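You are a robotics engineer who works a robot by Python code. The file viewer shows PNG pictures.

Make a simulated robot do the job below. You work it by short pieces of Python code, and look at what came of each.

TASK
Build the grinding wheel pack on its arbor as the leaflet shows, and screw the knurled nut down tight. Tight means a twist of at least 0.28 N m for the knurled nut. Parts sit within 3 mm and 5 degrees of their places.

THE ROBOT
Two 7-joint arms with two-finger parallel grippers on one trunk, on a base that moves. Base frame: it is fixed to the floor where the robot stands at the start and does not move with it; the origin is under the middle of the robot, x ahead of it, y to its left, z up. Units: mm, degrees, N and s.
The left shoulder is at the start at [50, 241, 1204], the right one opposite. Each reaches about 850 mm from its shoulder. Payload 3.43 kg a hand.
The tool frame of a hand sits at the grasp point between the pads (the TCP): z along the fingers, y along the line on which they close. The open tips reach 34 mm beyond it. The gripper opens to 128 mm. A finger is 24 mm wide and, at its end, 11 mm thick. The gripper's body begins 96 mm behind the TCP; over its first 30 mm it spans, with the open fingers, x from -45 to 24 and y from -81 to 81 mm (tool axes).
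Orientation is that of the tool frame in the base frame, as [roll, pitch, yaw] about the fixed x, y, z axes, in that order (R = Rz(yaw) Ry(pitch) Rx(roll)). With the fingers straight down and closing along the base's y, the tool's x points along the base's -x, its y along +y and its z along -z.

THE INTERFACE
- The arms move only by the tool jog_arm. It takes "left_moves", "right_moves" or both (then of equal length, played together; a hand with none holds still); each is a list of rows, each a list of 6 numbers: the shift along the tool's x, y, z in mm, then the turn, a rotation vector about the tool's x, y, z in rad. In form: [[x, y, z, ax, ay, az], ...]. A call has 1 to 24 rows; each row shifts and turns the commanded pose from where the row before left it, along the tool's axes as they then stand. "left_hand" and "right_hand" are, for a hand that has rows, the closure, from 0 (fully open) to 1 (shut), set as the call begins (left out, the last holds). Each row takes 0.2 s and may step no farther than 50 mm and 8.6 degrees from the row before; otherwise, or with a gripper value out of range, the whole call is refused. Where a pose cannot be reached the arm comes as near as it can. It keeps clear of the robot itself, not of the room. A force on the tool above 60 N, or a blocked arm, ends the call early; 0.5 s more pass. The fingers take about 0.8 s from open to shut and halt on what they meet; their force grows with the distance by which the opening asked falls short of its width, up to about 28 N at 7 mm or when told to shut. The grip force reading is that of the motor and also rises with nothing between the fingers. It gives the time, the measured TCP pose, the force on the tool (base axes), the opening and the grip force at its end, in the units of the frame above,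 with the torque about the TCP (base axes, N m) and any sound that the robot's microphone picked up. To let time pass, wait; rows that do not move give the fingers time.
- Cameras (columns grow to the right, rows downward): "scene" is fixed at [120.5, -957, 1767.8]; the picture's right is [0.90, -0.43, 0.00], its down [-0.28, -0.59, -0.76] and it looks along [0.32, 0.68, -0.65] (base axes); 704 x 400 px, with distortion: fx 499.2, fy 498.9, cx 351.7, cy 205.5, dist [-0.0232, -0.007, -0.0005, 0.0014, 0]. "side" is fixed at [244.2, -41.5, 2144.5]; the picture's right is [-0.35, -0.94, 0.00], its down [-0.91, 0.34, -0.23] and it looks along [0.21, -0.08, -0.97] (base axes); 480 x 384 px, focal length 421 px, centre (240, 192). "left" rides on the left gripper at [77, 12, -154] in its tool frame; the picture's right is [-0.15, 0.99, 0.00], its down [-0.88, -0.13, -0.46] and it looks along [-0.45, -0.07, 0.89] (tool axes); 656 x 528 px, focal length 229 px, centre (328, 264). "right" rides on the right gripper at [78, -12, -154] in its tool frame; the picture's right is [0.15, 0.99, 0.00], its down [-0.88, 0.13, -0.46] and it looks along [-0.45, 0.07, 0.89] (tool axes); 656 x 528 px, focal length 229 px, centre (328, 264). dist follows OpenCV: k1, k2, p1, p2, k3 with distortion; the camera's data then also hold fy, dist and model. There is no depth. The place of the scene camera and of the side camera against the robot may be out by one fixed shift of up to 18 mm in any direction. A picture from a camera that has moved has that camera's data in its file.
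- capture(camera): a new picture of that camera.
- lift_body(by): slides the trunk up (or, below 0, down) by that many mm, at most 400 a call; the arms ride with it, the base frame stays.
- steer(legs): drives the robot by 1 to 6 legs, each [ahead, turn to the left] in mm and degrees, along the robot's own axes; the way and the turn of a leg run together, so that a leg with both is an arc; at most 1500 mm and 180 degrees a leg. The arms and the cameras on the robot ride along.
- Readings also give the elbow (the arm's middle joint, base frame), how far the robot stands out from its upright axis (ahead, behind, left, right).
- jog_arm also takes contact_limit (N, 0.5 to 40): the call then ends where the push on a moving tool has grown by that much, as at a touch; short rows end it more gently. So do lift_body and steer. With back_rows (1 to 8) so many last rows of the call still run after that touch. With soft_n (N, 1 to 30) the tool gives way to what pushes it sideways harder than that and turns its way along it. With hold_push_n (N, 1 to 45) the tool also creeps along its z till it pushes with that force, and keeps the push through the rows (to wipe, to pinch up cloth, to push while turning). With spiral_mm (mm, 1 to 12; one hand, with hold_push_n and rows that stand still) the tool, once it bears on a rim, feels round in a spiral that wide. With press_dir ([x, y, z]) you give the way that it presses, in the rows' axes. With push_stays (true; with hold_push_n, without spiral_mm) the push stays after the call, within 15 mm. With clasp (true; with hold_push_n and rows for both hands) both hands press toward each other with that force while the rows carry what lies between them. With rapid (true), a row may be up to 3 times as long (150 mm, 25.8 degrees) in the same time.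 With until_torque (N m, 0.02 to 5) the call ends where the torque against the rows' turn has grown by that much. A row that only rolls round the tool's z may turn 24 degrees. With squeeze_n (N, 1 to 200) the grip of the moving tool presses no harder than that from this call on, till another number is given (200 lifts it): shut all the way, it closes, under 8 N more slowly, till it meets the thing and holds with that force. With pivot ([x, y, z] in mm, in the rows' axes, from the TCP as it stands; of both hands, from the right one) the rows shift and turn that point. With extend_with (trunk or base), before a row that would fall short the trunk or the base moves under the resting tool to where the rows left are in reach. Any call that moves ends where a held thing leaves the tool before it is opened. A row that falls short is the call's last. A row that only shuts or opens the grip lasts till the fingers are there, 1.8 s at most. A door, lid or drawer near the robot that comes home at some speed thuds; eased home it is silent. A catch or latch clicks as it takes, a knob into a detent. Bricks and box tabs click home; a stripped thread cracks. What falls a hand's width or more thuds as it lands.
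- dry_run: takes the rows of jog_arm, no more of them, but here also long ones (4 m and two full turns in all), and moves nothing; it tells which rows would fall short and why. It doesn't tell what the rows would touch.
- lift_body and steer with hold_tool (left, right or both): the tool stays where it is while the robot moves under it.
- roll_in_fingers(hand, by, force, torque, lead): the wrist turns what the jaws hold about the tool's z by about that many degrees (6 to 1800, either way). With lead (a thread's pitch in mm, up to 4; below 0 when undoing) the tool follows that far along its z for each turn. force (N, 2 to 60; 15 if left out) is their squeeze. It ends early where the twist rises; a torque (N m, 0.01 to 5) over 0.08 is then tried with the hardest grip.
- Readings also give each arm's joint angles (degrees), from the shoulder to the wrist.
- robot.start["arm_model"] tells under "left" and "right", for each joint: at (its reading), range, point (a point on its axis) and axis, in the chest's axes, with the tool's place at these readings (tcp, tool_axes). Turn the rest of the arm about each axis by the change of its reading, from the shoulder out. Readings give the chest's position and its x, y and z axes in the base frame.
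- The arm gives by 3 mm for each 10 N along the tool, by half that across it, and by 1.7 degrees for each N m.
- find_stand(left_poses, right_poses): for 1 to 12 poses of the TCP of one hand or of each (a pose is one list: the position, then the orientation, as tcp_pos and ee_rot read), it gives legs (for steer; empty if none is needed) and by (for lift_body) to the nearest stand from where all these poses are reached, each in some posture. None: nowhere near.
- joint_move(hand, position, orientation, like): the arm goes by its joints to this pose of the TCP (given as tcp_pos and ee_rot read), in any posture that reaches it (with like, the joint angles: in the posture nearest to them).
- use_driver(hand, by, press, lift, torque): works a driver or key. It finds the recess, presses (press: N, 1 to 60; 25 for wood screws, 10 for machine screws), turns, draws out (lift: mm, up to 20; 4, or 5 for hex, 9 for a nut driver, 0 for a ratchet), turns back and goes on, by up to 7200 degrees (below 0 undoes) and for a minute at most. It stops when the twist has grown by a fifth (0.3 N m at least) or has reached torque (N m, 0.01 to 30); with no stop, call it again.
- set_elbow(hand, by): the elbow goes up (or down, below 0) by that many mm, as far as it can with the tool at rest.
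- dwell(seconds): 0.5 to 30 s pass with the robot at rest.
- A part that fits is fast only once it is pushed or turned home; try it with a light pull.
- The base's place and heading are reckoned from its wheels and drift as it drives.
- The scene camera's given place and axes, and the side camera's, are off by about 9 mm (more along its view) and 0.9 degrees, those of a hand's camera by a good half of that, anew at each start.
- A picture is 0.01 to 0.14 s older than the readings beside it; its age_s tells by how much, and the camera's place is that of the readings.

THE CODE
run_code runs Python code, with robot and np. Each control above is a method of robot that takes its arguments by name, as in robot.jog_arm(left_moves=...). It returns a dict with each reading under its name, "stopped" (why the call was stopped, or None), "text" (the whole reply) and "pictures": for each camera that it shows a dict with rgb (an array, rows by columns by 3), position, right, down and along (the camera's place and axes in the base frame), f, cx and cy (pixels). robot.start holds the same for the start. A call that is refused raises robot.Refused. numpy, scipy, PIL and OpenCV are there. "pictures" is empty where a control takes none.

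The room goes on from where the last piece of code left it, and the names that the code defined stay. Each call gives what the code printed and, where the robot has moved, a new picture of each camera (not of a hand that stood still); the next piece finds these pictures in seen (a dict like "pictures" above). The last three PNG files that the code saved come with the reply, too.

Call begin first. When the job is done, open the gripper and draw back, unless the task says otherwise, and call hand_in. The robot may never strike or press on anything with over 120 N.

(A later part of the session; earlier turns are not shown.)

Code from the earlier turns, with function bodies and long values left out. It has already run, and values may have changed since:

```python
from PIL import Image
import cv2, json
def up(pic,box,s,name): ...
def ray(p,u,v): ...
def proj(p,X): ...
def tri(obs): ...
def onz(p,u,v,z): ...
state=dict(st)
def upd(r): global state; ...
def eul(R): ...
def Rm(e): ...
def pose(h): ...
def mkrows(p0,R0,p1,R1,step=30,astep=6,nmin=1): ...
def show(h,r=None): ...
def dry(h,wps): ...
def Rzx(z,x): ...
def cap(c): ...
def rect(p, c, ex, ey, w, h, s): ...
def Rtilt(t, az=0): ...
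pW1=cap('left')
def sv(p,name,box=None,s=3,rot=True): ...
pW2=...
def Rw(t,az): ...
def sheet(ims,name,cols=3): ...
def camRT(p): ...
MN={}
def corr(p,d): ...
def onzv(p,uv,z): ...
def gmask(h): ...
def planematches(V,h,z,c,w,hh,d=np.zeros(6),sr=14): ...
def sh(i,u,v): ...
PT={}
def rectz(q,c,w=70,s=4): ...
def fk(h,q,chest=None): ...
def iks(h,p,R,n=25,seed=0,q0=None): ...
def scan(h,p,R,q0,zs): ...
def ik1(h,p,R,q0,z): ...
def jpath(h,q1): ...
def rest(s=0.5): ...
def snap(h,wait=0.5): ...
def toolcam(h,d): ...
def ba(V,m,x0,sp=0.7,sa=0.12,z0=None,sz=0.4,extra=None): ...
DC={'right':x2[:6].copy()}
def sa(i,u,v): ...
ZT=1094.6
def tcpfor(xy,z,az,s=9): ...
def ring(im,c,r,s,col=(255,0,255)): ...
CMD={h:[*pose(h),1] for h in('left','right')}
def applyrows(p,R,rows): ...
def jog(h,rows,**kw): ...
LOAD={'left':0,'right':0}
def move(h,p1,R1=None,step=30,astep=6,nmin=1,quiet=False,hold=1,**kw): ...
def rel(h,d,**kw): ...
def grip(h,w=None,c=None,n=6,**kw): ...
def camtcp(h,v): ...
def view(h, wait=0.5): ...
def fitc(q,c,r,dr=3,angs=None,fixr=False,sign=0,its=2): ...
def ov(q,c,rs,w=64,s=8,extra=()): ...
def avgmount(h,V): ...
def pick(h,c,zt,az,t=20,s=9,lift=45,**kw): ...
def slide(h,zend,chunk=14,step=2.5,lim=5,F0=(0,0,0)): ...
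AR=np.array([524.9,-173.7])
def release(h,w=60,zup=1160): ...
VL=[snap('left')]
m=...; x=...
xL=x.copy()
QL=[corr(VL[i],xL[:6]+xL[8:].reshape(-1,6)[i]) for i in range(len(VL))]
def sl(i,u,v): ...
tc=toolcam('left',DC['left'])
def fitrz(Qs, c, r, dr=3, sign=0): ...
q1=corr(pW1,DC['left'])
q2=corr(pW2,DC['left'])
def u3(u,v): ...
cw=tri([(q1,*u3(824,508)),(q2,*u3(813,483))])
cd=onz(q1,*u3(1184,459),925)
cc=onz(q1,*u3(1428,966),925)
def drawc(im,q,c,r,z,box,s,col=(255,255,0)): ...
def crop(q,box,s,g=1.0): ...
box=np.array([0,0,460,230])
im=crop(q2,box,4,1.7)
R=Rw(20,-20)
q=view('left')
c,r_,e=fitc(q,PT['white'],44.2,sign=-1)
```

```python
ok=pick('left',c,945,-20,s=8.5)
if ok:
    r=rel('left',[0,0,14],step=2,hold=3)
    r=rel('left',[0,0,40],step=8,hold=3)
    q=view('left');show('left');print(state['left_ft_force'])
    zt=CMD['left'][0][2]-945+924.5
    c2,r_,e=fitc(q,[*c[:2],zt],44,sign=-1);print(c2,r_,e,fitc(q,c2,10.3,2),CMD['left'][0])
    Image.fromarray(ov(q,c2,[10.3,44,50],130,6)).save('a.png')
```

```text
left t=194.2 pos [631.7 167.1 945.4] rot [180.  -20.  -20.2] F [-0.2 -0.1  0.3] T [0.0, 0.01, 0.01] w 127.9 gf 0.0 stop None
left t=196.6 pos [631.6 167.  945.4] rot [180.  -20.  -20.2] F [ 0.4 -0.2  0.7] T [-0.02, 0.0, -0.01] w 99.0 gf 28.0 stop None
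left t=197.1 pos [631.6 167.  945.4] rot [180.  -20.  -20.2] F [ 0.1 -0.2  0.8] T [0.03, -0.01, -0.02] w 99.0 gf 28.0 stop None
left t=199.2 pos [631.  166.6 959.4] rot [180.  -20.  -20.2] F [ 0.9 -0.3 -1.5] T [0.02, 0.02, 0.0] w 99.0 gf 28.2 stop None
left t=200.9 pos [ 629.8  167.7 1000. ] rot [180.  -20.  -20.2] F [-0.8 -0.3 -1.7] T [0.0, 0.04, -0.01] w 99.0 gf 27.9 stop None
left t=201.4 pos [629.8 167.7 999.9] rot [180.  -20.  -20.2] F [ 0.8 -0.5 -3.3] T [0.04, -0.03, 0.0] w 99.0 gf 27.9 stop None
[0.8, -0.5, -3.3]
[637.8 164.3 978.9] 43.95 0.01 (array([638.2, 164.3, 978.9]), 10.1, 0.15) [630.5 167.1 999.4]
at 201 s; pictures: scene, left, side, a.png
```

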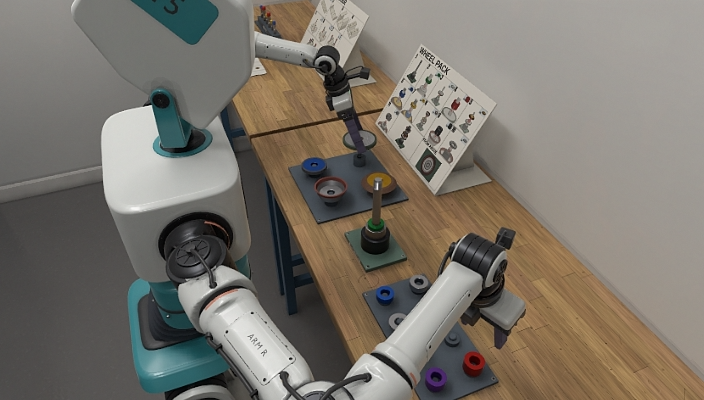

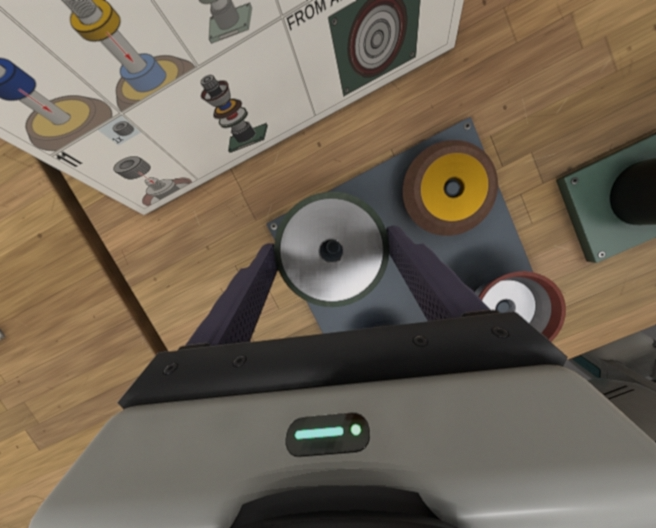

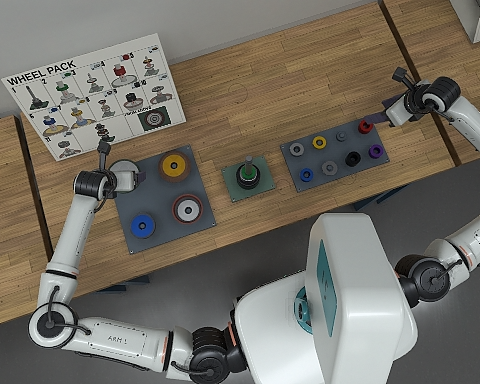

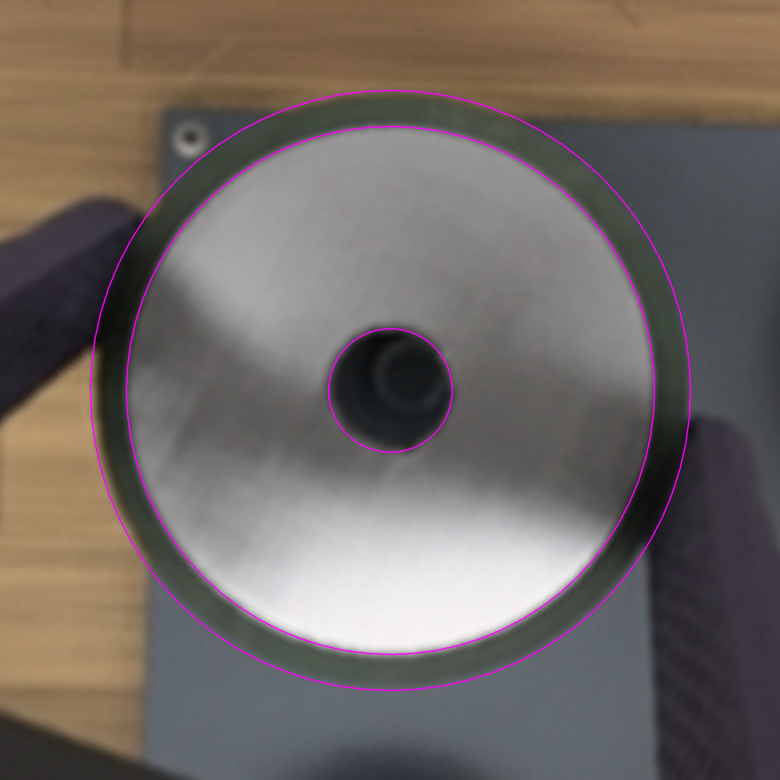

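```python
LOAD['left']=2.0
off=c2[:2]-CMD['left'][0][:2]
move('left',[600,150,1160],R,step=20)
move('left',[*(AR-off),1160],R,step=20)
move('left',[*(AR-off),1131],R,step=6)
q=view('left')
zt=CMD['left'][0][2]-20.5
ch,r_,e=fitc(q,[*AR,zt],44,sign=-1);print('part',ch,r_,e,fitc(q,ch,10.3,2),CMD['left'][0],state['left_joint angles'])
sheet([ov(q,ch,[44,10.3],110,6),ov(q,[*AR,ZT],[7.5,10],44,15)],'a.png',2)
```

```text
left t=203.6 pos [ 598.6  150.2 1159.9] rot [-180.   -19.9  -19.7] F [ 0.2  0.2 -2.2] T [0.0, -0.02, -0.01] w 99.0 gf 28.2 stop None
left t=207.6 pos [ 518.2 -172.2 1159.4] rot [179.9 -19.9 -19.7] F [ 1.3 -0.3 -2.1] T [0.01, 0.0, 0.01] w 99.0 gf 27.8 stop None
left t=208.9 pos [ 518.2 -171.2 1130.6] rot [-180.   -19.9  -19.7] F [ 0.5 -0.5 -1.9] T [0.01, 0.04, -0.01] w 99.0 gf 28.4 stop None
part [ 525.  -173.7 1110.4] 43.93 0.02 (array([ 525.4, -172.9, 1110.4]), 9.41, 0.2) [ 517.7 -170.9 1130.9] [130.8, 17.2, -108.2, 102.4, -70.4, 69.1, 62.0]
at 209 s; pictures: scene, left, side, a.png
```

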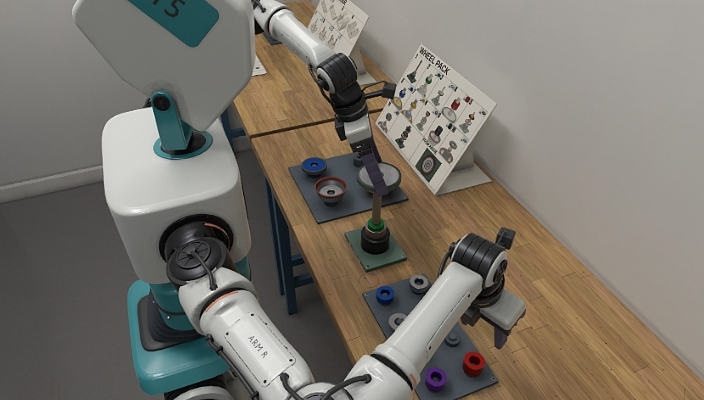

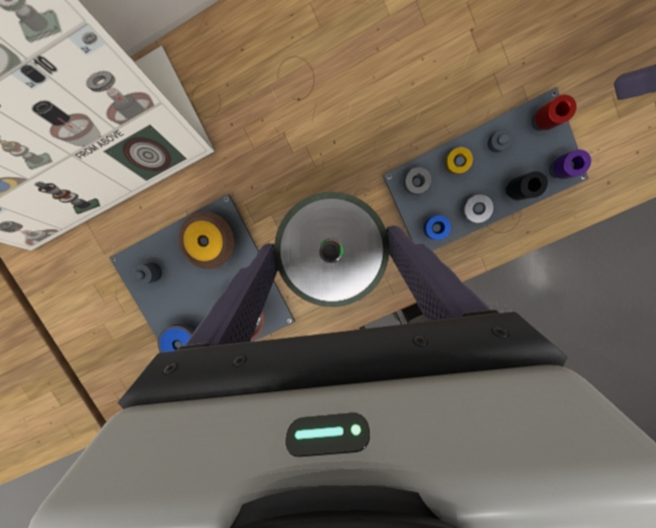

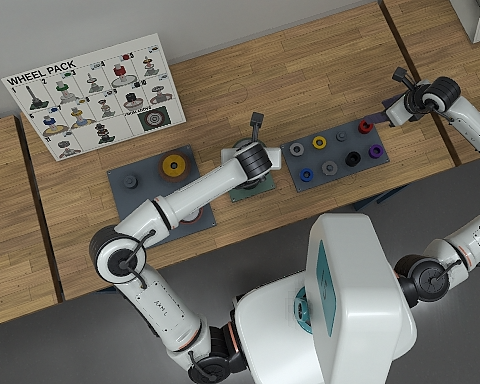

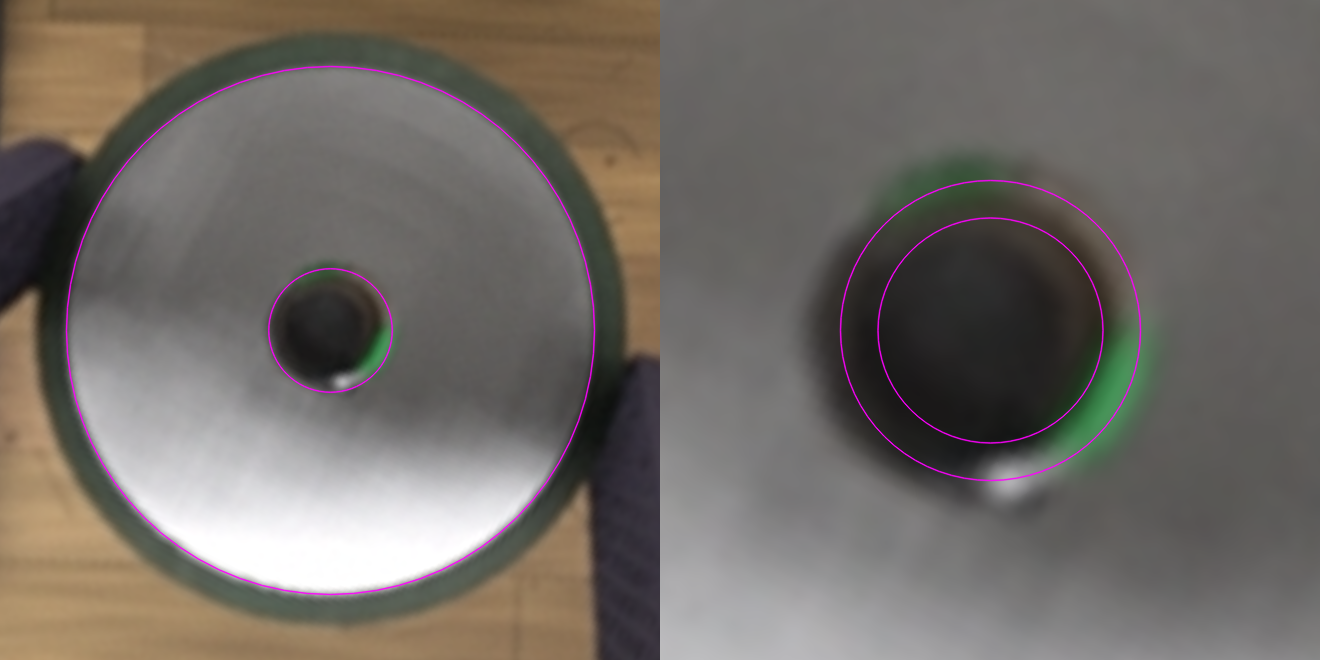

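```python
ARL=np.array([525.8,-172.2])
rel('left',[*(ARL-ch[:2]),0])
r=rel('left',[0,0,-24],step=1.2,contact_limit=3)
rest();show('left')
q=view('left',0);zt=CMD['left'][0][2]-20.5
ch,r_,e=fitc(q,[*ARL,zt],44,sign=-1);print('part',ch,r_,e,CMD['left'][0])
sheet([ov(q,ch,[44,10.3],110,6),ov(q,[*ARL,ZT],[7.5,10],44,15)],'a.png',2)
```

```text
left t=210.0 pos [ 518.7 -170.5 1132.1] rot [-180.   -19.9  -19.7] F [-0.7 -0.2 -2.4] T [-0.01, -0.01, -0.02] w 99.0 gf 27.8 stop None
left t=212.8 pos [ 518.1 -169.9 1120.9] rot [-180.   -19.9  -19.7] F [ 0.5  0.7 -2.6] T [0.01, 0.06, -0.01] w 99.0 gf 28.3 stop stopped in row 11 (left hand): the force on the tool changed by as much as was asked; the commanded pose now lies on the row's line, as far along as the tool got
left t=213.3 pos [ 518.2 -169.9 1121. ] rot [-180.   -19.7  -19.6] F [-2.   0.8 -2.7] T [0.02, 0.08, -0.01] w 99.0 gf 28.0 stop None
part [ 525.4 -172.7 1100.4] 43.95 0.01 [ 518.1 -169.9 1120.9]
at 213 s; pictures: scene, left, side, a.png
```

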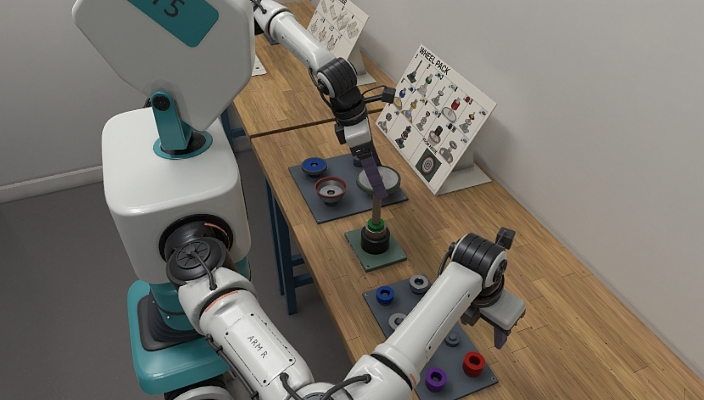

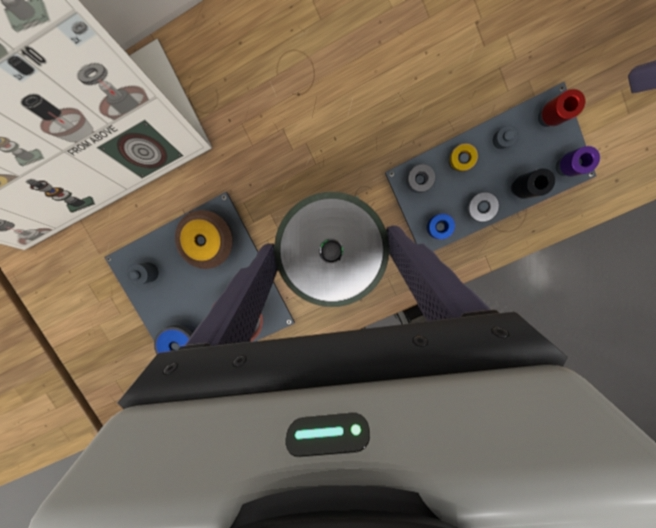

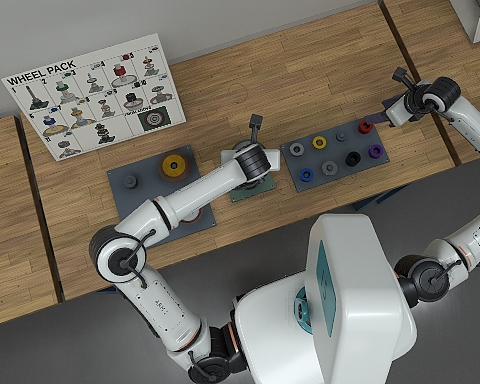

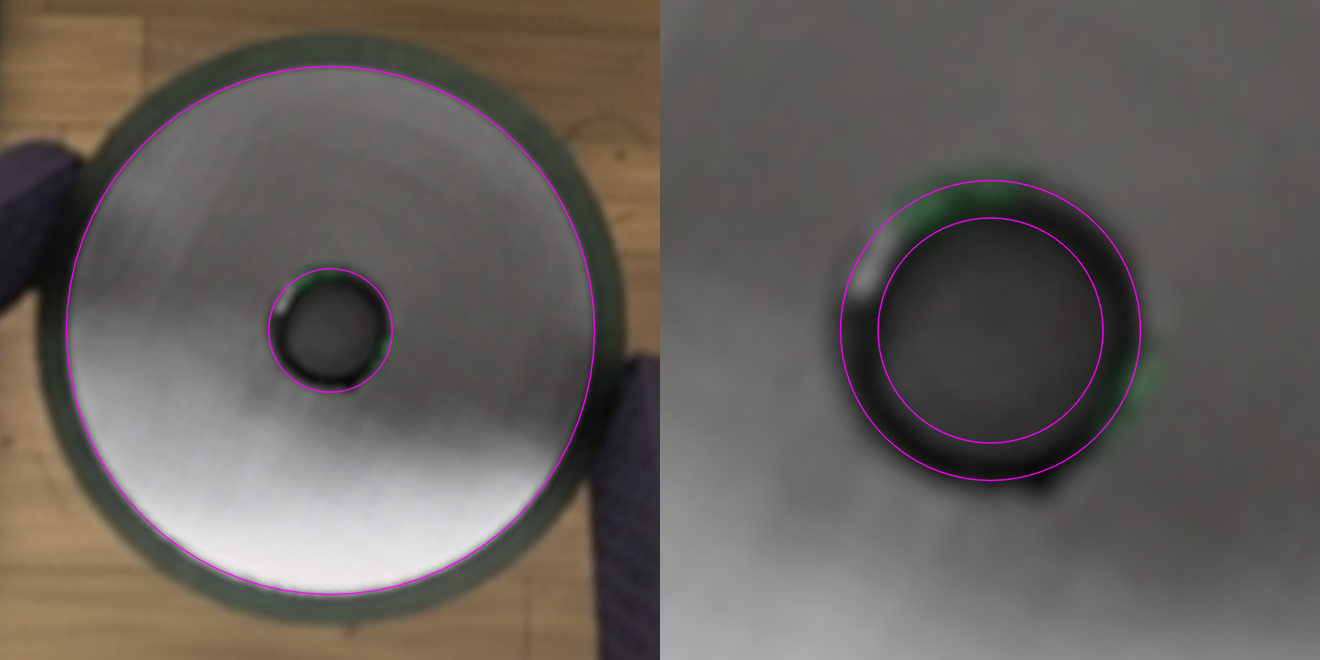

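```python
r=rel('left',[0,0.2,-14],step=1.2,contact_limit=5,hold=3)
rest();show('left')
q=view('left',0);zt=CMD['left'][0][2]-20.5
ch,r_,e=fitc(q,[*ARL,zt],44,sign=-1);print('part',ch,r_,e,CMD['left'][0])
sheet([ov(q,ch,[44,10.3],110,6),ov(q,[*ARL,ZT],[7.5,10],44,15)],'a.png',2)
```

```text
left t=216.4 pos [ 518.  -168.7 1107.2] rot [179.9 -19.8 -19.6] F [-3.   0.8 -0.9] T [-0.01, 0.09, -0.03] w 99.0 gf 27.8 stop None
left t=216.9 pos [ 518.  -168.7 1107.1] rot [179.9 -19.8 -19.6] F [-2.9 -0.3 -2. ] T [-0.01, 0.08, -0.06] w 99.0 gf 28.1 stop None
part [ 525.4 -172.5 1086.4] 43.96 0.01 [ 518.1 -169.7 1106.9]
at 217 s; pictures: scene, left, side, a.png
```

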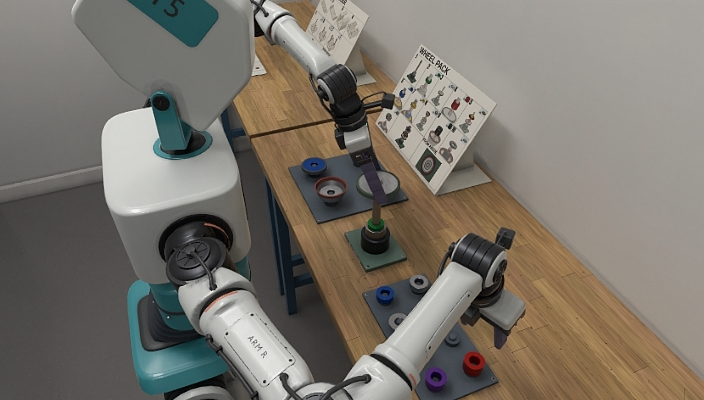

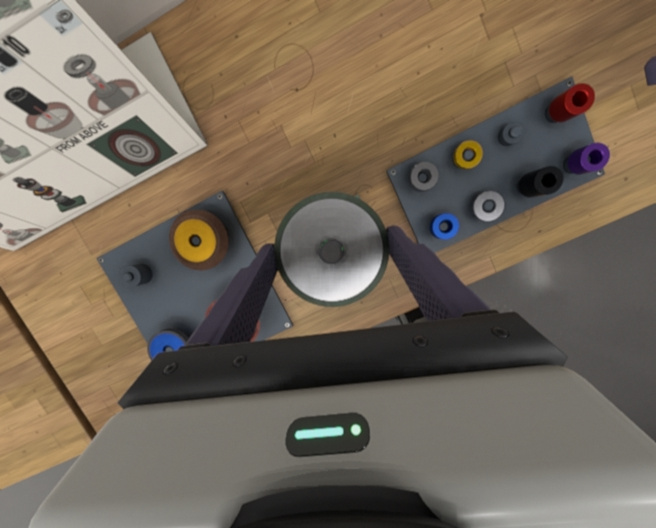

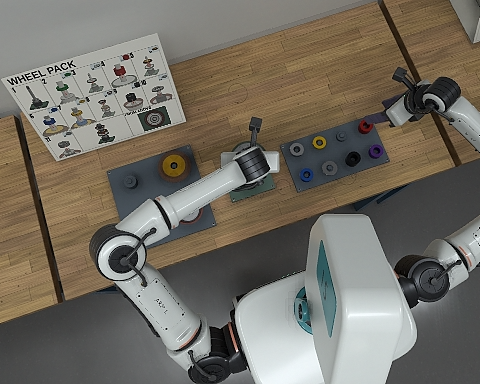

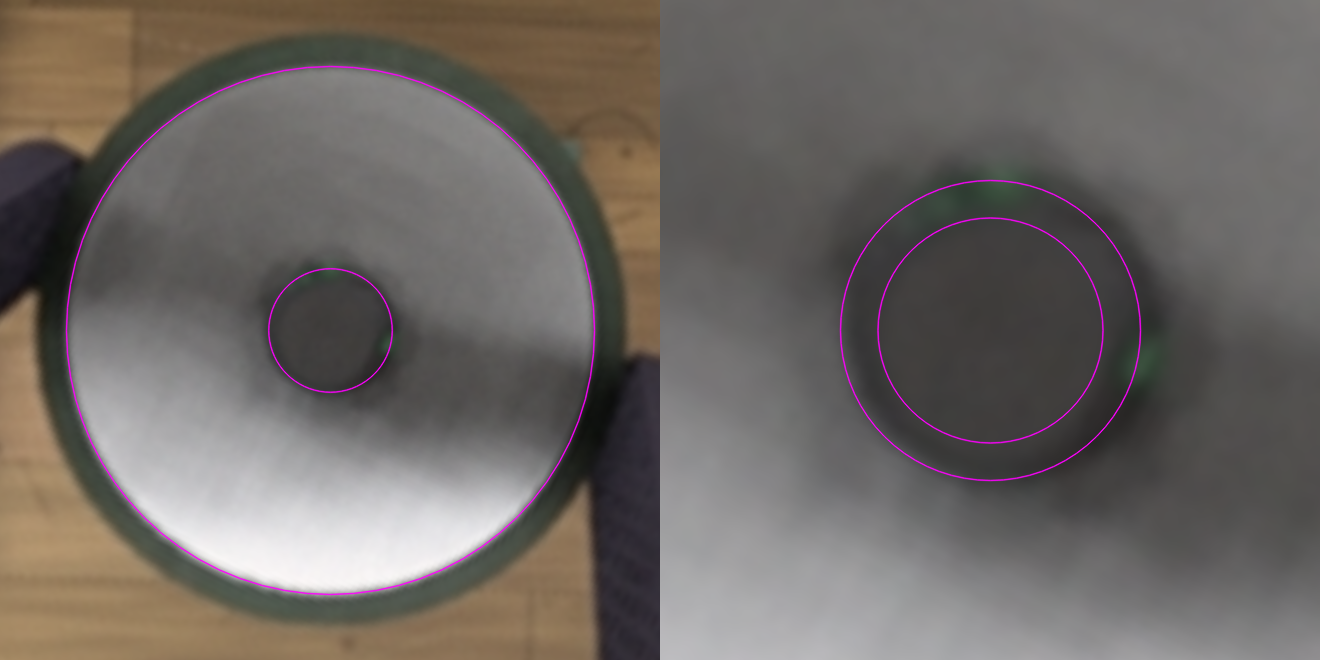

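```python
ok=slide('left',1003,F0=(0,0,-2))
if ok:ok=slide('left',985,chunk=25,step=1.0,lim=4.5,F0=(0,0,-2))
print(ok,CMD['left'][0],camtcp('left',snap('left',0))[0],state['left_joint angles'])
```

```text
left t=218.2 pos [ 518.1 -170.3 1103.4] rot [-180.   -19.7  -19.6] F [-3.5  0.4 -0.7] T [0.03, 0.14, -0.03] w 99.0 gf 27.7 stop stopped in row 4 (left hand): the force on the tool changed by as much as was asked; the commanded pose now lies on the row's line, as far along as the tool got
left t=218.7 pos [ 518.2 -170.2 1103.4] rot [179.9 -19.7 -19.6] F [-3.9 -1.1 -2. ] T [0.01, 0.13, 0.02] w 99.0 gf 27.7 stop None
False [ 518.1 -170.3 1103.4] [ 517.  -169.7 1103.2] [129.1, 17.1, -110.7, 104.9, -73.2, 65.7, 64.1]
at 219 s; pictures: scene, left, side
```

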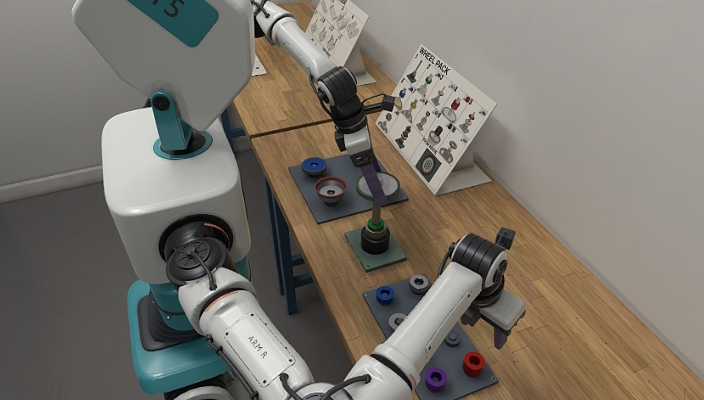

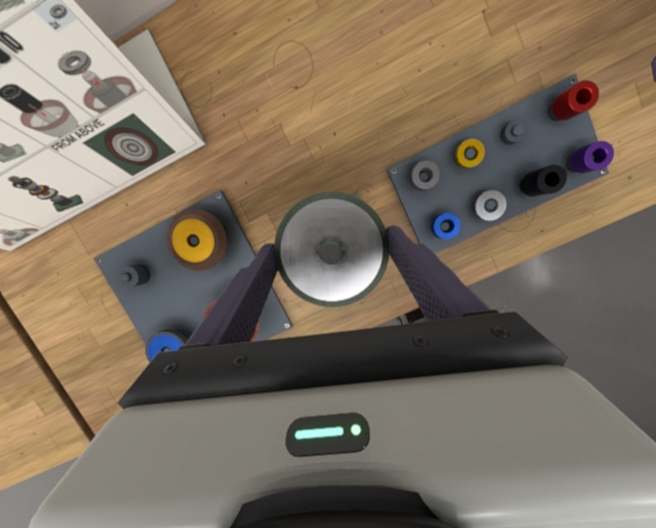

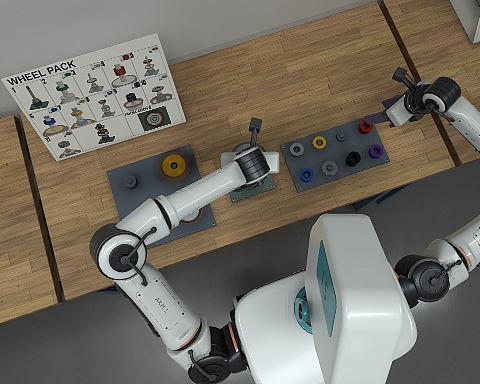

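```python
def null(h,n=4,tol=1.0):
    for i in range(n):
        rest(0.8);F=np.array(state[h+'_ft_force'])
        if np.linalg.norm(F[:2])<tol:break
        rel(h,[*np.clip(F[:2]*0.17,-1,1),0],hold=2)
null('left');show('left')
ok=slide('left',1075,chunk=10,step=1.5,F0=(0,0,-2))
```

```text
left t=220.2 pos [ 518.1 -170.2 1103.5] rot [-180.   -19.8  -19.6] F [-1.3  1.  -2.6] T [-0.01, 0.06, 0.01] w 99.0 gf 28.0 stop None
left t=221.0 pos [ 518.1 -170.3 1103.8] rot [180.  -19.9 -19.7] F [-0.4  0.5 -2.1] T [0.01, 0.06, -0.01] w 99.0 gf 27.8 stop None
left t=223.2 pos [ 518.8 -169.3 1094.2] rot [180.  -19.9 -19.7] F [-0.2 -0.2 -1.9] T [0.0, -0.04, -0.02] w 99.0 gf 27.4 stop None
left t=225.4 pos [ 518.6 -169.  1083.7] rot [180.  -19.9 -19.7] F [-0.7 -0.4 -3. ] T [0.02, 0.06, 0.0] w 99.0 gf 27.8 stop None
left t=227.4 pos [ 519.7 -170.2 1074.9] rot [180.  -19.9 -19.7] F [-0.7 -0.3 -2.5] T [-0.01, 0.02, -0.01] w 99.0 gf 27.8 stop None
at 227 s; pictures: scene, left, side
```

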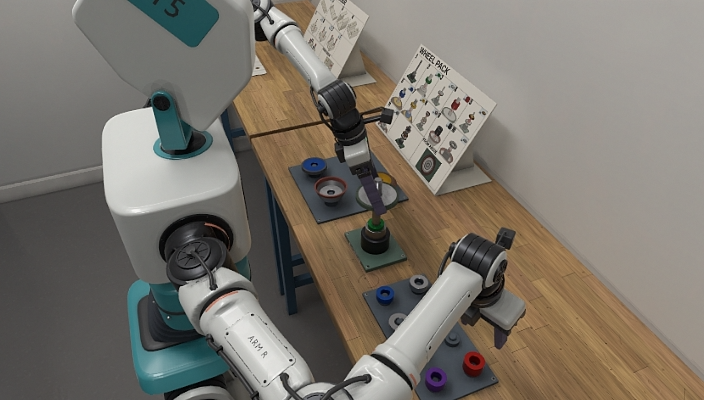

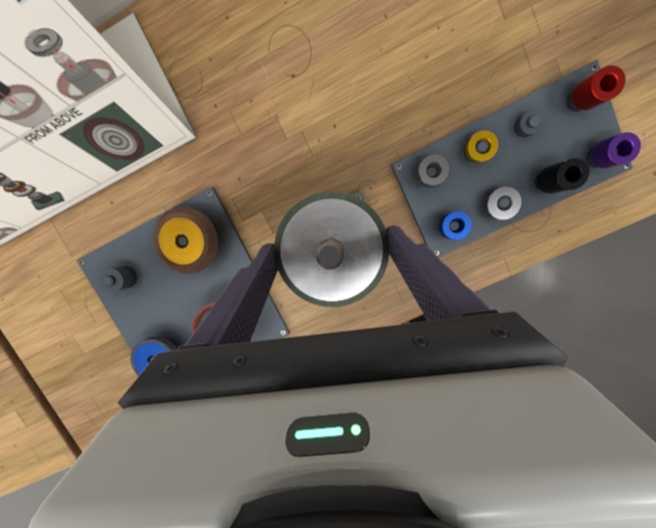

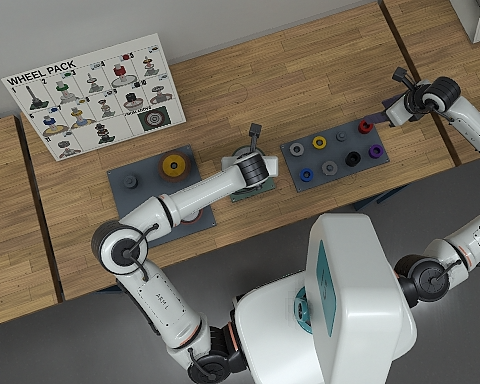

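```python
ok=slide('left',1002,chunk=12,step=1.8,F0=(0,0,-2))
if ok:ok=slide('left',985,chunk=25,step=1.0,lim=4.5,F0=(0,0,-2))
print(ok,CMD['left'][0],camtcp('left',snap('left',0))[0],state['left_joint angles'])
```

```text
left t=229.6 pos [ 517.8 -170.  1061.9] rot [180.  -19.9 -19.7] F [ 0.2 -0.1 -2.2] T [0.0, -0.01, -0.01] w 99.0 gf 28.3 stop None
left t=231.8 pos [ 517.7 -169.6 1050.4] rot [180.  -19.9 -19.7] F [ 0.4  0.1 -1.9] T [0.05, 0.04, 0.03] w 99.0 gf 27.7 stop None
left t=234.0 pos [ 517.8 -169.6 1039. ] rot [180.  -19.9 -19.7] F [-0.6 -1.2 -2.7] T [0.04, 0.01, 0.01] w 99.0 gf 28.1 stop None
left t=236.3 pos [ 517.8 -168.5 1026.6] rot [180.  -19.9 -19.7] F [-0.6  0.9 -2.9] T [0.05, 0.01, 0.0] w 99.0 gf 28.2 stop None
left t=238.5 pos [ 518.3 -170.6 1017.7] rot [180.  -19.9 -19.7] F [ 1.  -0.1 -2.1] T [0.02, -0.03, 0.0] w 99.0 gf 28.1 stop None
left t=240.7 pos [ 518.6 -169.7 1004.1] rot [180.  -19.9 -19.7] F [-0.1 -1.4 -2. ] T [0.03, 0.06, -0.01] w 99.0 gf 28.1 stop None
left t=241.7 pos [ 518.  -169.5 1002. ] rot [180.  -19.9 -19.7] F [-0.1 -1.1 -1.7] T [0.0, -0.02, 0.01] w 99.0 gf 28.1 stop None
left t=244.0 pos [ 517.9 -170.   997. ] rot [180.  -20.  -19.7] F [ 0.4 -0.3  0.9] T [0.0, 0.01, -0.01] w 99.0 gf 28.4 stop stopped in row 9 (left hand): the force on the tool changed by as much as was asked; the commanded pose now lies on the row's line, as far along as the tool got
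left t=244.5 pos [ 517.9 -170.   997. ] rot [180.  -20.  -19.7] F [ 0.2 -0.1  0.4] T [-0.02, -0.02, -0.01] w 99.0 gf 28.2 stop None
False [ 517.9 -170.   997. ] [ 517.4 -170.   997.1] [120.6, 13.6, -119.5, 109.7, -88.2, 55.1, 75.7]
at 245 s; pictures: scene, left, side
```

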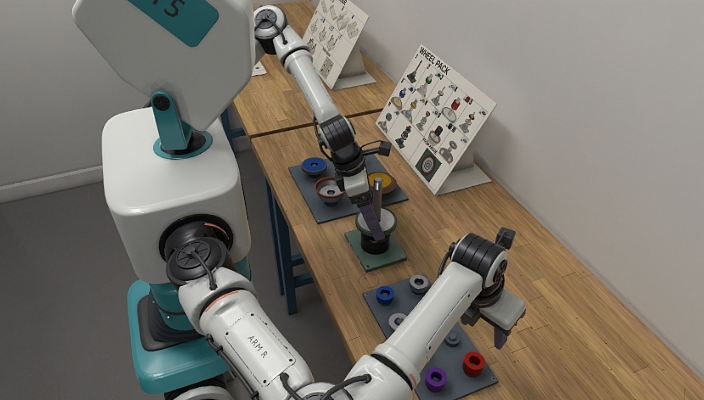

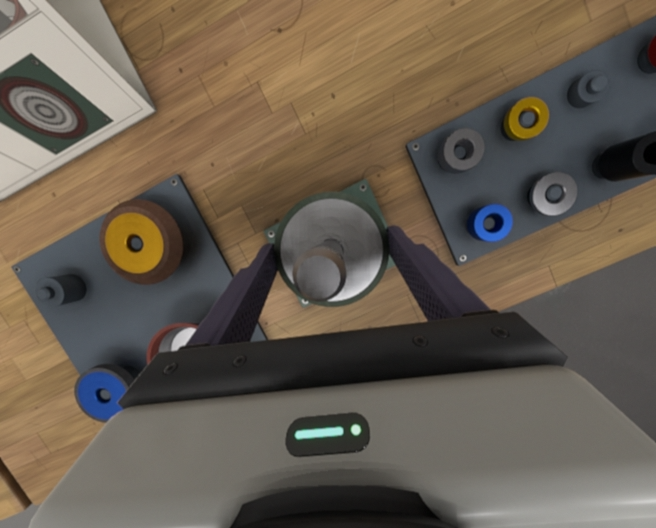

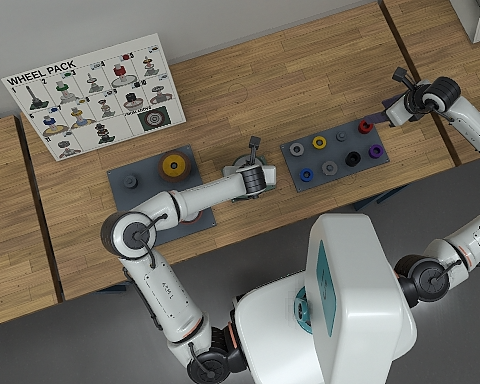

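```python
LOAD['left']=0
release('left',w=124)
move('left',[540,0,1160],Rw(20,-20))
move('left',[560,40,1020],Rw(35,-50),step=20)
q=view('left')
box=np.array([380,0,600,220]);im=crop(q,box,5,1.3)
for r_,z in[(50,975),(50,967),(25,955)]:drawc(im,q,ARL,r_,z,box,5)
Image.fromarray(im).save('a.png')
move('left',tcpfor(PT['dish'],1060,-20)+[0,40,0],Rw(20,-20),step=20)
```

```text
left t=246.5 pos [ 517.9 -170.   997. ] rot [180.  -20.  -19.7] F [-0.2  0.5 -0.9] T [-0.02, 0.02, -0.01] w 124.3 gf 0.1 stop None
left t=250.3 pos [ 518.1 -169.  1159.2] rot [179.9 -20.  -19.6] F [ 0.5 -0.6 -0.1] T [0.01, 0.01, -0.01] w 124.3 gf 0.2 stop None
left t=252.0 pos [ 540.1   -0.4 1161.4] rot [179.7 -19.8 -20.3] F [ 0.2 -0.1 -1.3] T [-0.02, 0.02, 0.01] w 124.3 gf 0.1 stop None
left t=254.0 pos [ 561.6   40.1 1022.3] rot [-179.6  -35.   -50.3] F [ 0.   0.5 -0.6] T [0.01, 0.02, 0.03] w 124.3 gf 0.0 stop None
left t=256.1 pos [ 626.6   67.2 1062.5] rot [-179.9  -20.   -20. ] F [-0.4 -0.4  0.6] T [0.01, 0.0, 0.02] w 124.3 gf 0.1 stop None
at 256 s; pictures: scene, left, side, a.png
```

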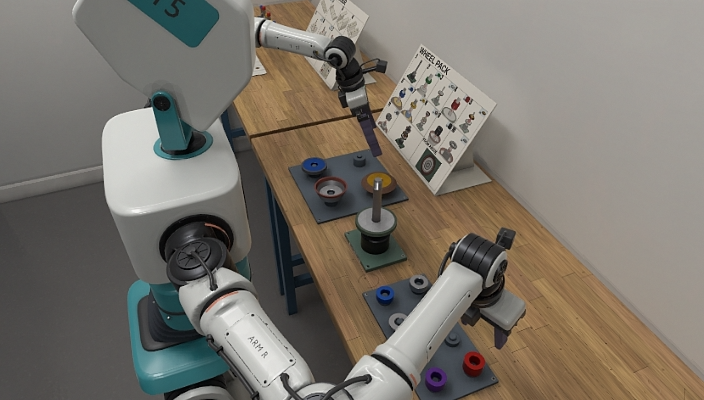

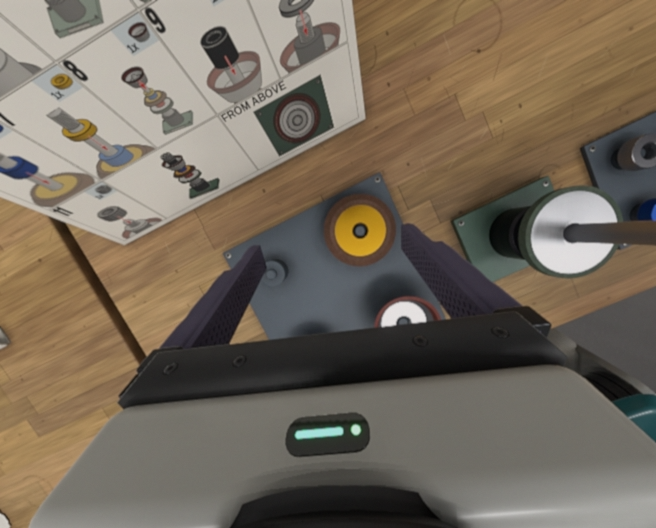

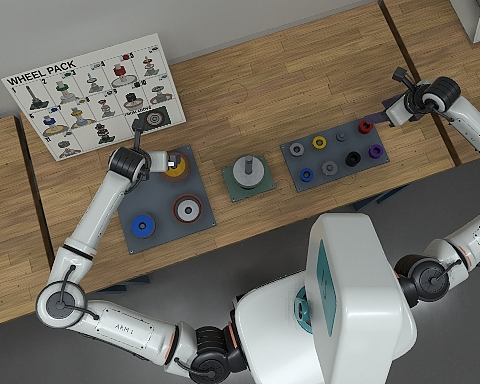

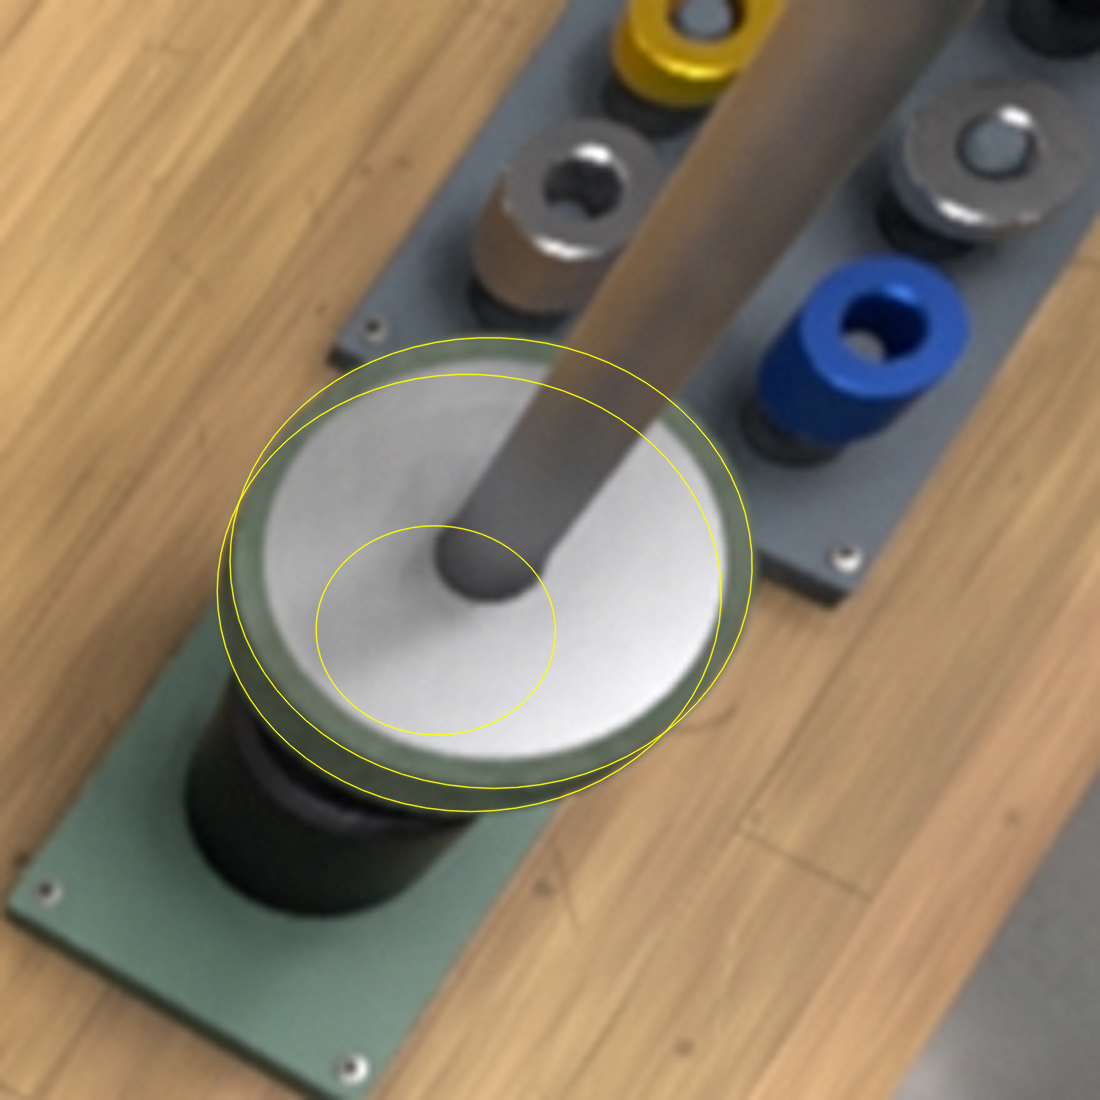

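```python
def getsmall(name,ztcp,rad=19.7,az=20,t=20,s=9,wopen=58):
    h='right';R=Rw(t,az);P=PT[name]
    if abs(state['right_grip_width']-wopen)>4:grip(h,w=wopen)
    move(h,tcpfor(P,1030,az,s),R,quiet=True)
    move(h,tcpfor(P,max(965,P[2]+48),az,s),R,step=12)
    q=view(h);c,r_,e=fitc(q,P,rad);print(name,c,r_,e)
    if e>0.4 or np.linalg.norm(c[:2]-P[:2])>4:
        Image.fromarray(ov(q,c,[rad,10.3])).save('a.png');return None
    if not pick(h,c,ztcp,az,t,s):return None
    dzt=P[2]-CMD[h][0][2]
    rel(h,[0,0,14],step=2,quiet=True);rel(h,[0,0,40],step=10)
    q2=view(h);c2,r_,e=fitc(q2,[*c[:2],CMD[h][0][2]+dzt],rad,angs=np.r_[-30:70:4,150:250:4]);print('held',c2,r_,e,fitc(q2,c2,10.2,2))
    sheet([ov(q,c,[rad,10.3]),ov(q2,c2,[rad,10.3])],'a.png',2)
    return c2[:2]-CMD[h][0][:2],dzt
def hover(off,dzt,hgt,rad=19.6,az=20,t=20):
    h='right';R=Rw(t,az)
    move(h,[CMD[h][0][0],min(CMD[h][0][1],-340),1160],R,quiet=True)
    move(h,[*(AR-off),1160],R,step=25,quiet=True)
    move(h,[*(AR-off),ZT+7+hgt-dzt],R,step=6)
    q=view(h);ch,r_,e=fitc(q,[*AR,CMD[h][0][2]+dzt],rad,angs=np.r_[-30:70:4,150:250:4]);print('part',ch,r_,e,CMD[h][0])
    sheet([ov(q,ch,[20,10.3],50,12),ov(q,[*AR,ZT],[7.5,10],50,12)],'b.png',2)
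    return ch,q
g=getsmall('red',940)
if g is not None:ch,q=hover(*g,22)
```

```text
right t=258.1 pos [ 534.8 -569.7  969.3] rot [-179.8  -20.    20.1] F [-0.2 -0.2  0.1] T [0.03, -0.03, -0.01] w 60.7 gf 0.2 stop None
red [ 544.4 -566.1  922. ] 19.75 0.11
right t=261.4 pos [ 536.6 -569.6  941. ] rot [-179.8  -20.    20.1] F [ 0.1 -0.7  0. ] T [0.04, 0.01, 0.03] w 60.7 gf 0.0 stop None
right t=263.6 pos [ 536.5 -569.6  940.8] rot [-179.8  -20.    20.1] F [0.9 0.4 0.5] T [-0.03, -0.03, 0.01] w 38.8 gf 27.9 stop None
right t=264.1 pos [ 536.5 -569.6  940.8] rot [-179.8  -20.    20.1] F [ 0.2 -1.6 -0.4] T [0.02, 0.01, 0.0] w 38.8 gf 27.9 stop None
right t=267.0 pos [ 536.2 -570.3  994.1] rot [-179.8  -20.    20.1] F [-0.6 -0.4 -0.1] T [0.03, 0.03, -0.01] w 38.8 gf 28.1 stop None
held [ 544.5 -567.   976. ] 19.73 0.05 (array([ 545. , -565.7,  976. ]), 9.31, 0.14)
right t=273.9 pos [ 515.2 -177.1 1140.7] rot [-179.9  -20.    20. ] F [-0.3  0.3 -0.6] T [0.03, 0.0, -0.01] w 38.8 gf 28.1 stop None
part [ 524.5 -174.  1123.3] 19.69 0.02 [ 516.5 -176.4 1141.6]
at 274 s; pictures: scene, right, side, a.png, b.png
```

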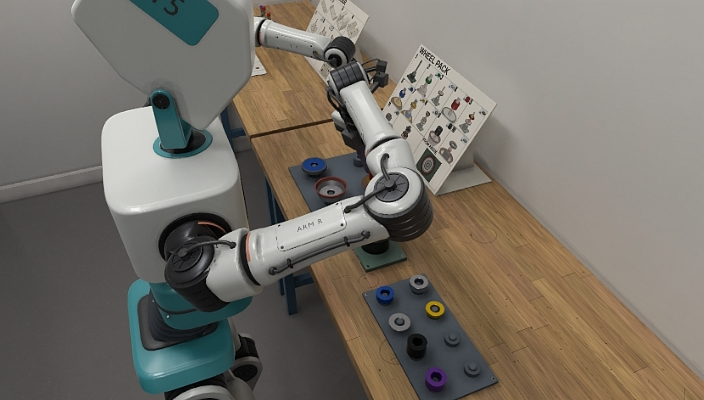

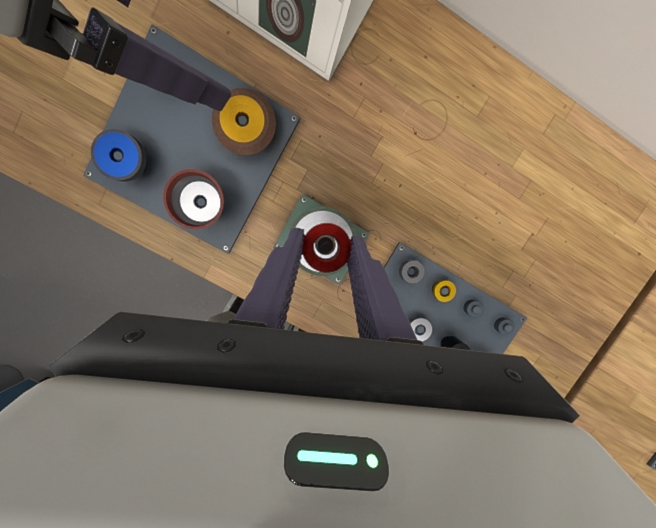

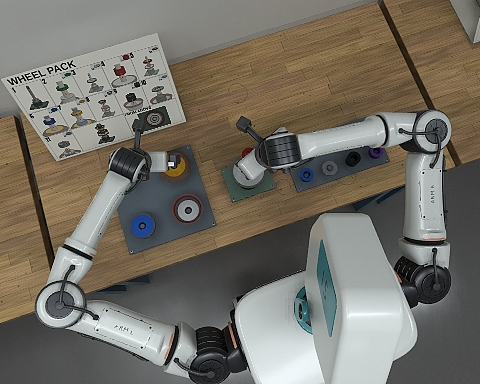

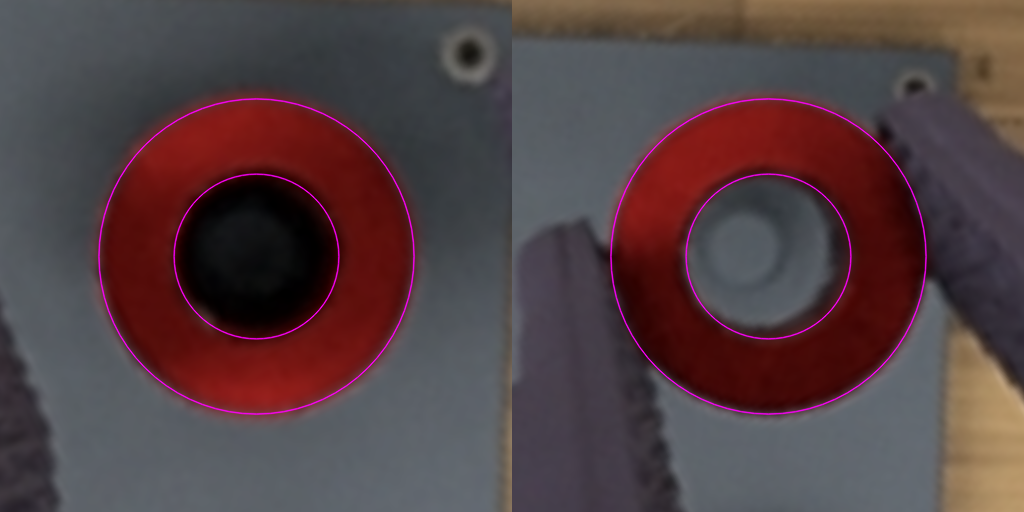

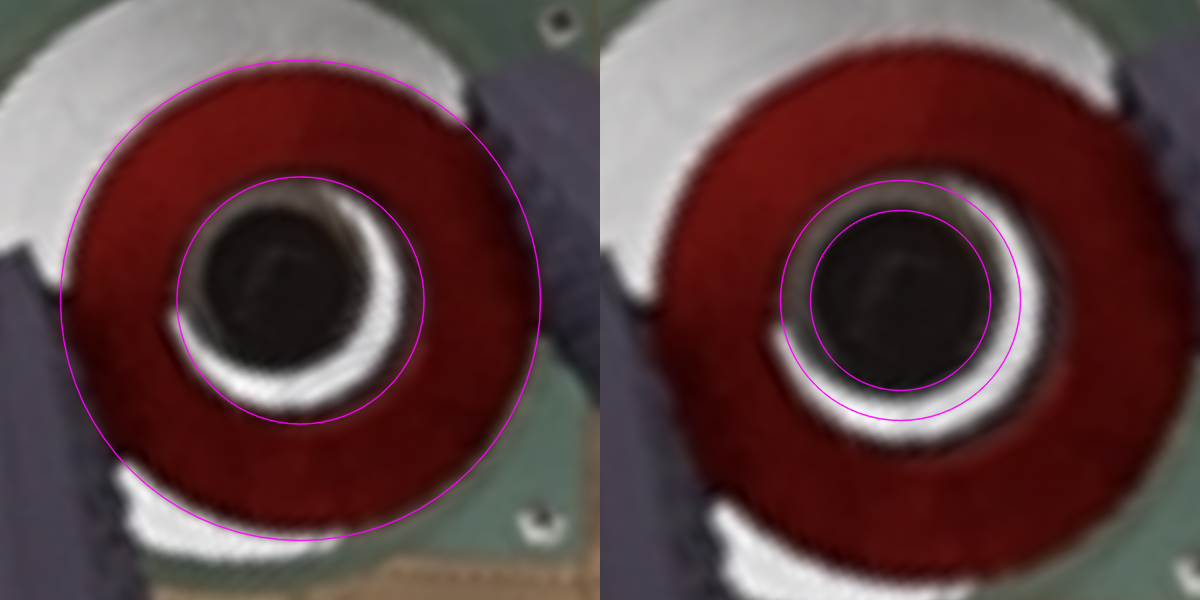

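```python
def thread(h,zcontact,F0=(0,0,0),first=24):
    r=rel(h,[0,0,-first],step=1.3,contact_limit=5,hold=3)
    if r['bad']:rest();show(h);return False
    null(h,2,1.5)
    if CMD[h][0][2]>zcontact+8:
        if not slide(h,zcontact+7,chunk=14,step=2,lim=6,F0=F0):return False
    ok=slide(h,zcontact-8,chunk=25,step=1.0,lim=4.5,F0=F0)
    print('contact',not ok,'expected',round(zcontact,1),CMD[h][0],camtcp(h,snap(h,0))[0])
    return not ok
rel('right',[0.7,0.6,0])
ok=thread('right',975.5+22-g[1])
```

```text
right t=274.9 pos [ 517.7 -175.9 1140.6] rot [-179.9  -20.    20. ] F [ 1.1  0.4 -0.4] T [-0.01, 0.0, -0.01] w 38.8 gf 27.5 stop None
right t=279.5 pos [ 516.6 -175.8 1118.1] rot [-179.8  -19.9   20.1] F [-3.   1.5  0.3] T [0.06, 0.05, 0.03] w 38.8 gf 27.6 stop None
right t=281.0 pos [ 516.6 -175.8 1118. ] rot [-179.8  -19.9   20.1] F [-1.8  1.9  0.3] T [0.03, 0.07, 0.05] w 38.8 gf 27.7 stop None
right t=282.5 pos [ 516.5 -175.8 1117.8] rot [-179.8  -20.    19.9] F [0.3 0.3 0.1] T [0.0, 0.06, 0.03] w 38.8 gf 27.7 stop None
right t=284.7 pos [ 517.2 -176.5 1103.8] rot [-179.8  -19.9   20.1] F [-2.4  0.3  0.1] T [0.05, 0.06, 0.01] w 38.8 gf 28.0 stop None
right t=287.1 pos [ 516.7 -174.3 1090.9] rot [-179.8  -19.9   20.1] F [-3.1  1.4  0.9] T [0.01, 0.06, 0.02] w 38.8 gf 27.7 stop None
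right t=289.5 pos [ 516.8 -176.6 1074.9] rot [-179.9  -20.    20. ] F [-0.6  0.5 -0.5] T [0.0, 0.0, 0.01] w 38.8 gf 27.8 stop None
right t=291.7 pos [ 517.8 -176.  1060.5] rot [-179.9  -20.    20. ] F [ 0.6 -0.3 -0.4] T [0.02, 0.02, 0.0] w 38.8 gf 27.7 stop None
right t=293.9 pos [ 516.6 -176.4 1048.8] rot [-179.9  -20.    20.1] F [-0.9  0.3 -1.1] T [0.01, 0.02, 0.0] w 38.8 gf 28.1 stop None
right t=296.3 pos [ 516.2 -176.5 1033.7] rot [-179.9  -20.    20. ] F [ 0.1  0.7 -0.3] T [0.02, 0.0, 0.02] w 38.8 gf 28.1 stop None
right t=298.3 pos [ 517.2 -175.7 1022.3] rot [-179.9  -20.    20. ] F [-0.5  0.8 -0.7] T [0.04, 0.02, 0.04] w 38.8 gf 27.7 stop None
right t=300.9 pos [ 517.6 -175.4 1015.7] rot [-179.9  -20.    20. ] F [0.1 0.7 0.2] T [0.02, 0.01, 0.01] w 38.8 gf 27.8 stop stopped in row 10 (right hand): the force on the tool changed by as much as was asked; the commanded pose now lies on the row's line, as far along as the tool got
right t=301.4 pos [ 517.6 -175.4 1015.7] rot [-179.9  -20.    20. ] F [-0.2 -0.5  0.8] T [0.01, -0.03, 0.01] w 38.8 gf 28.3 stop None
contact True expected 1015.7 [ 517.6 -175.4 1015.7] [ 515.6 -176.3 1016.7]
at 301 s; pictures: scene, right, side
```

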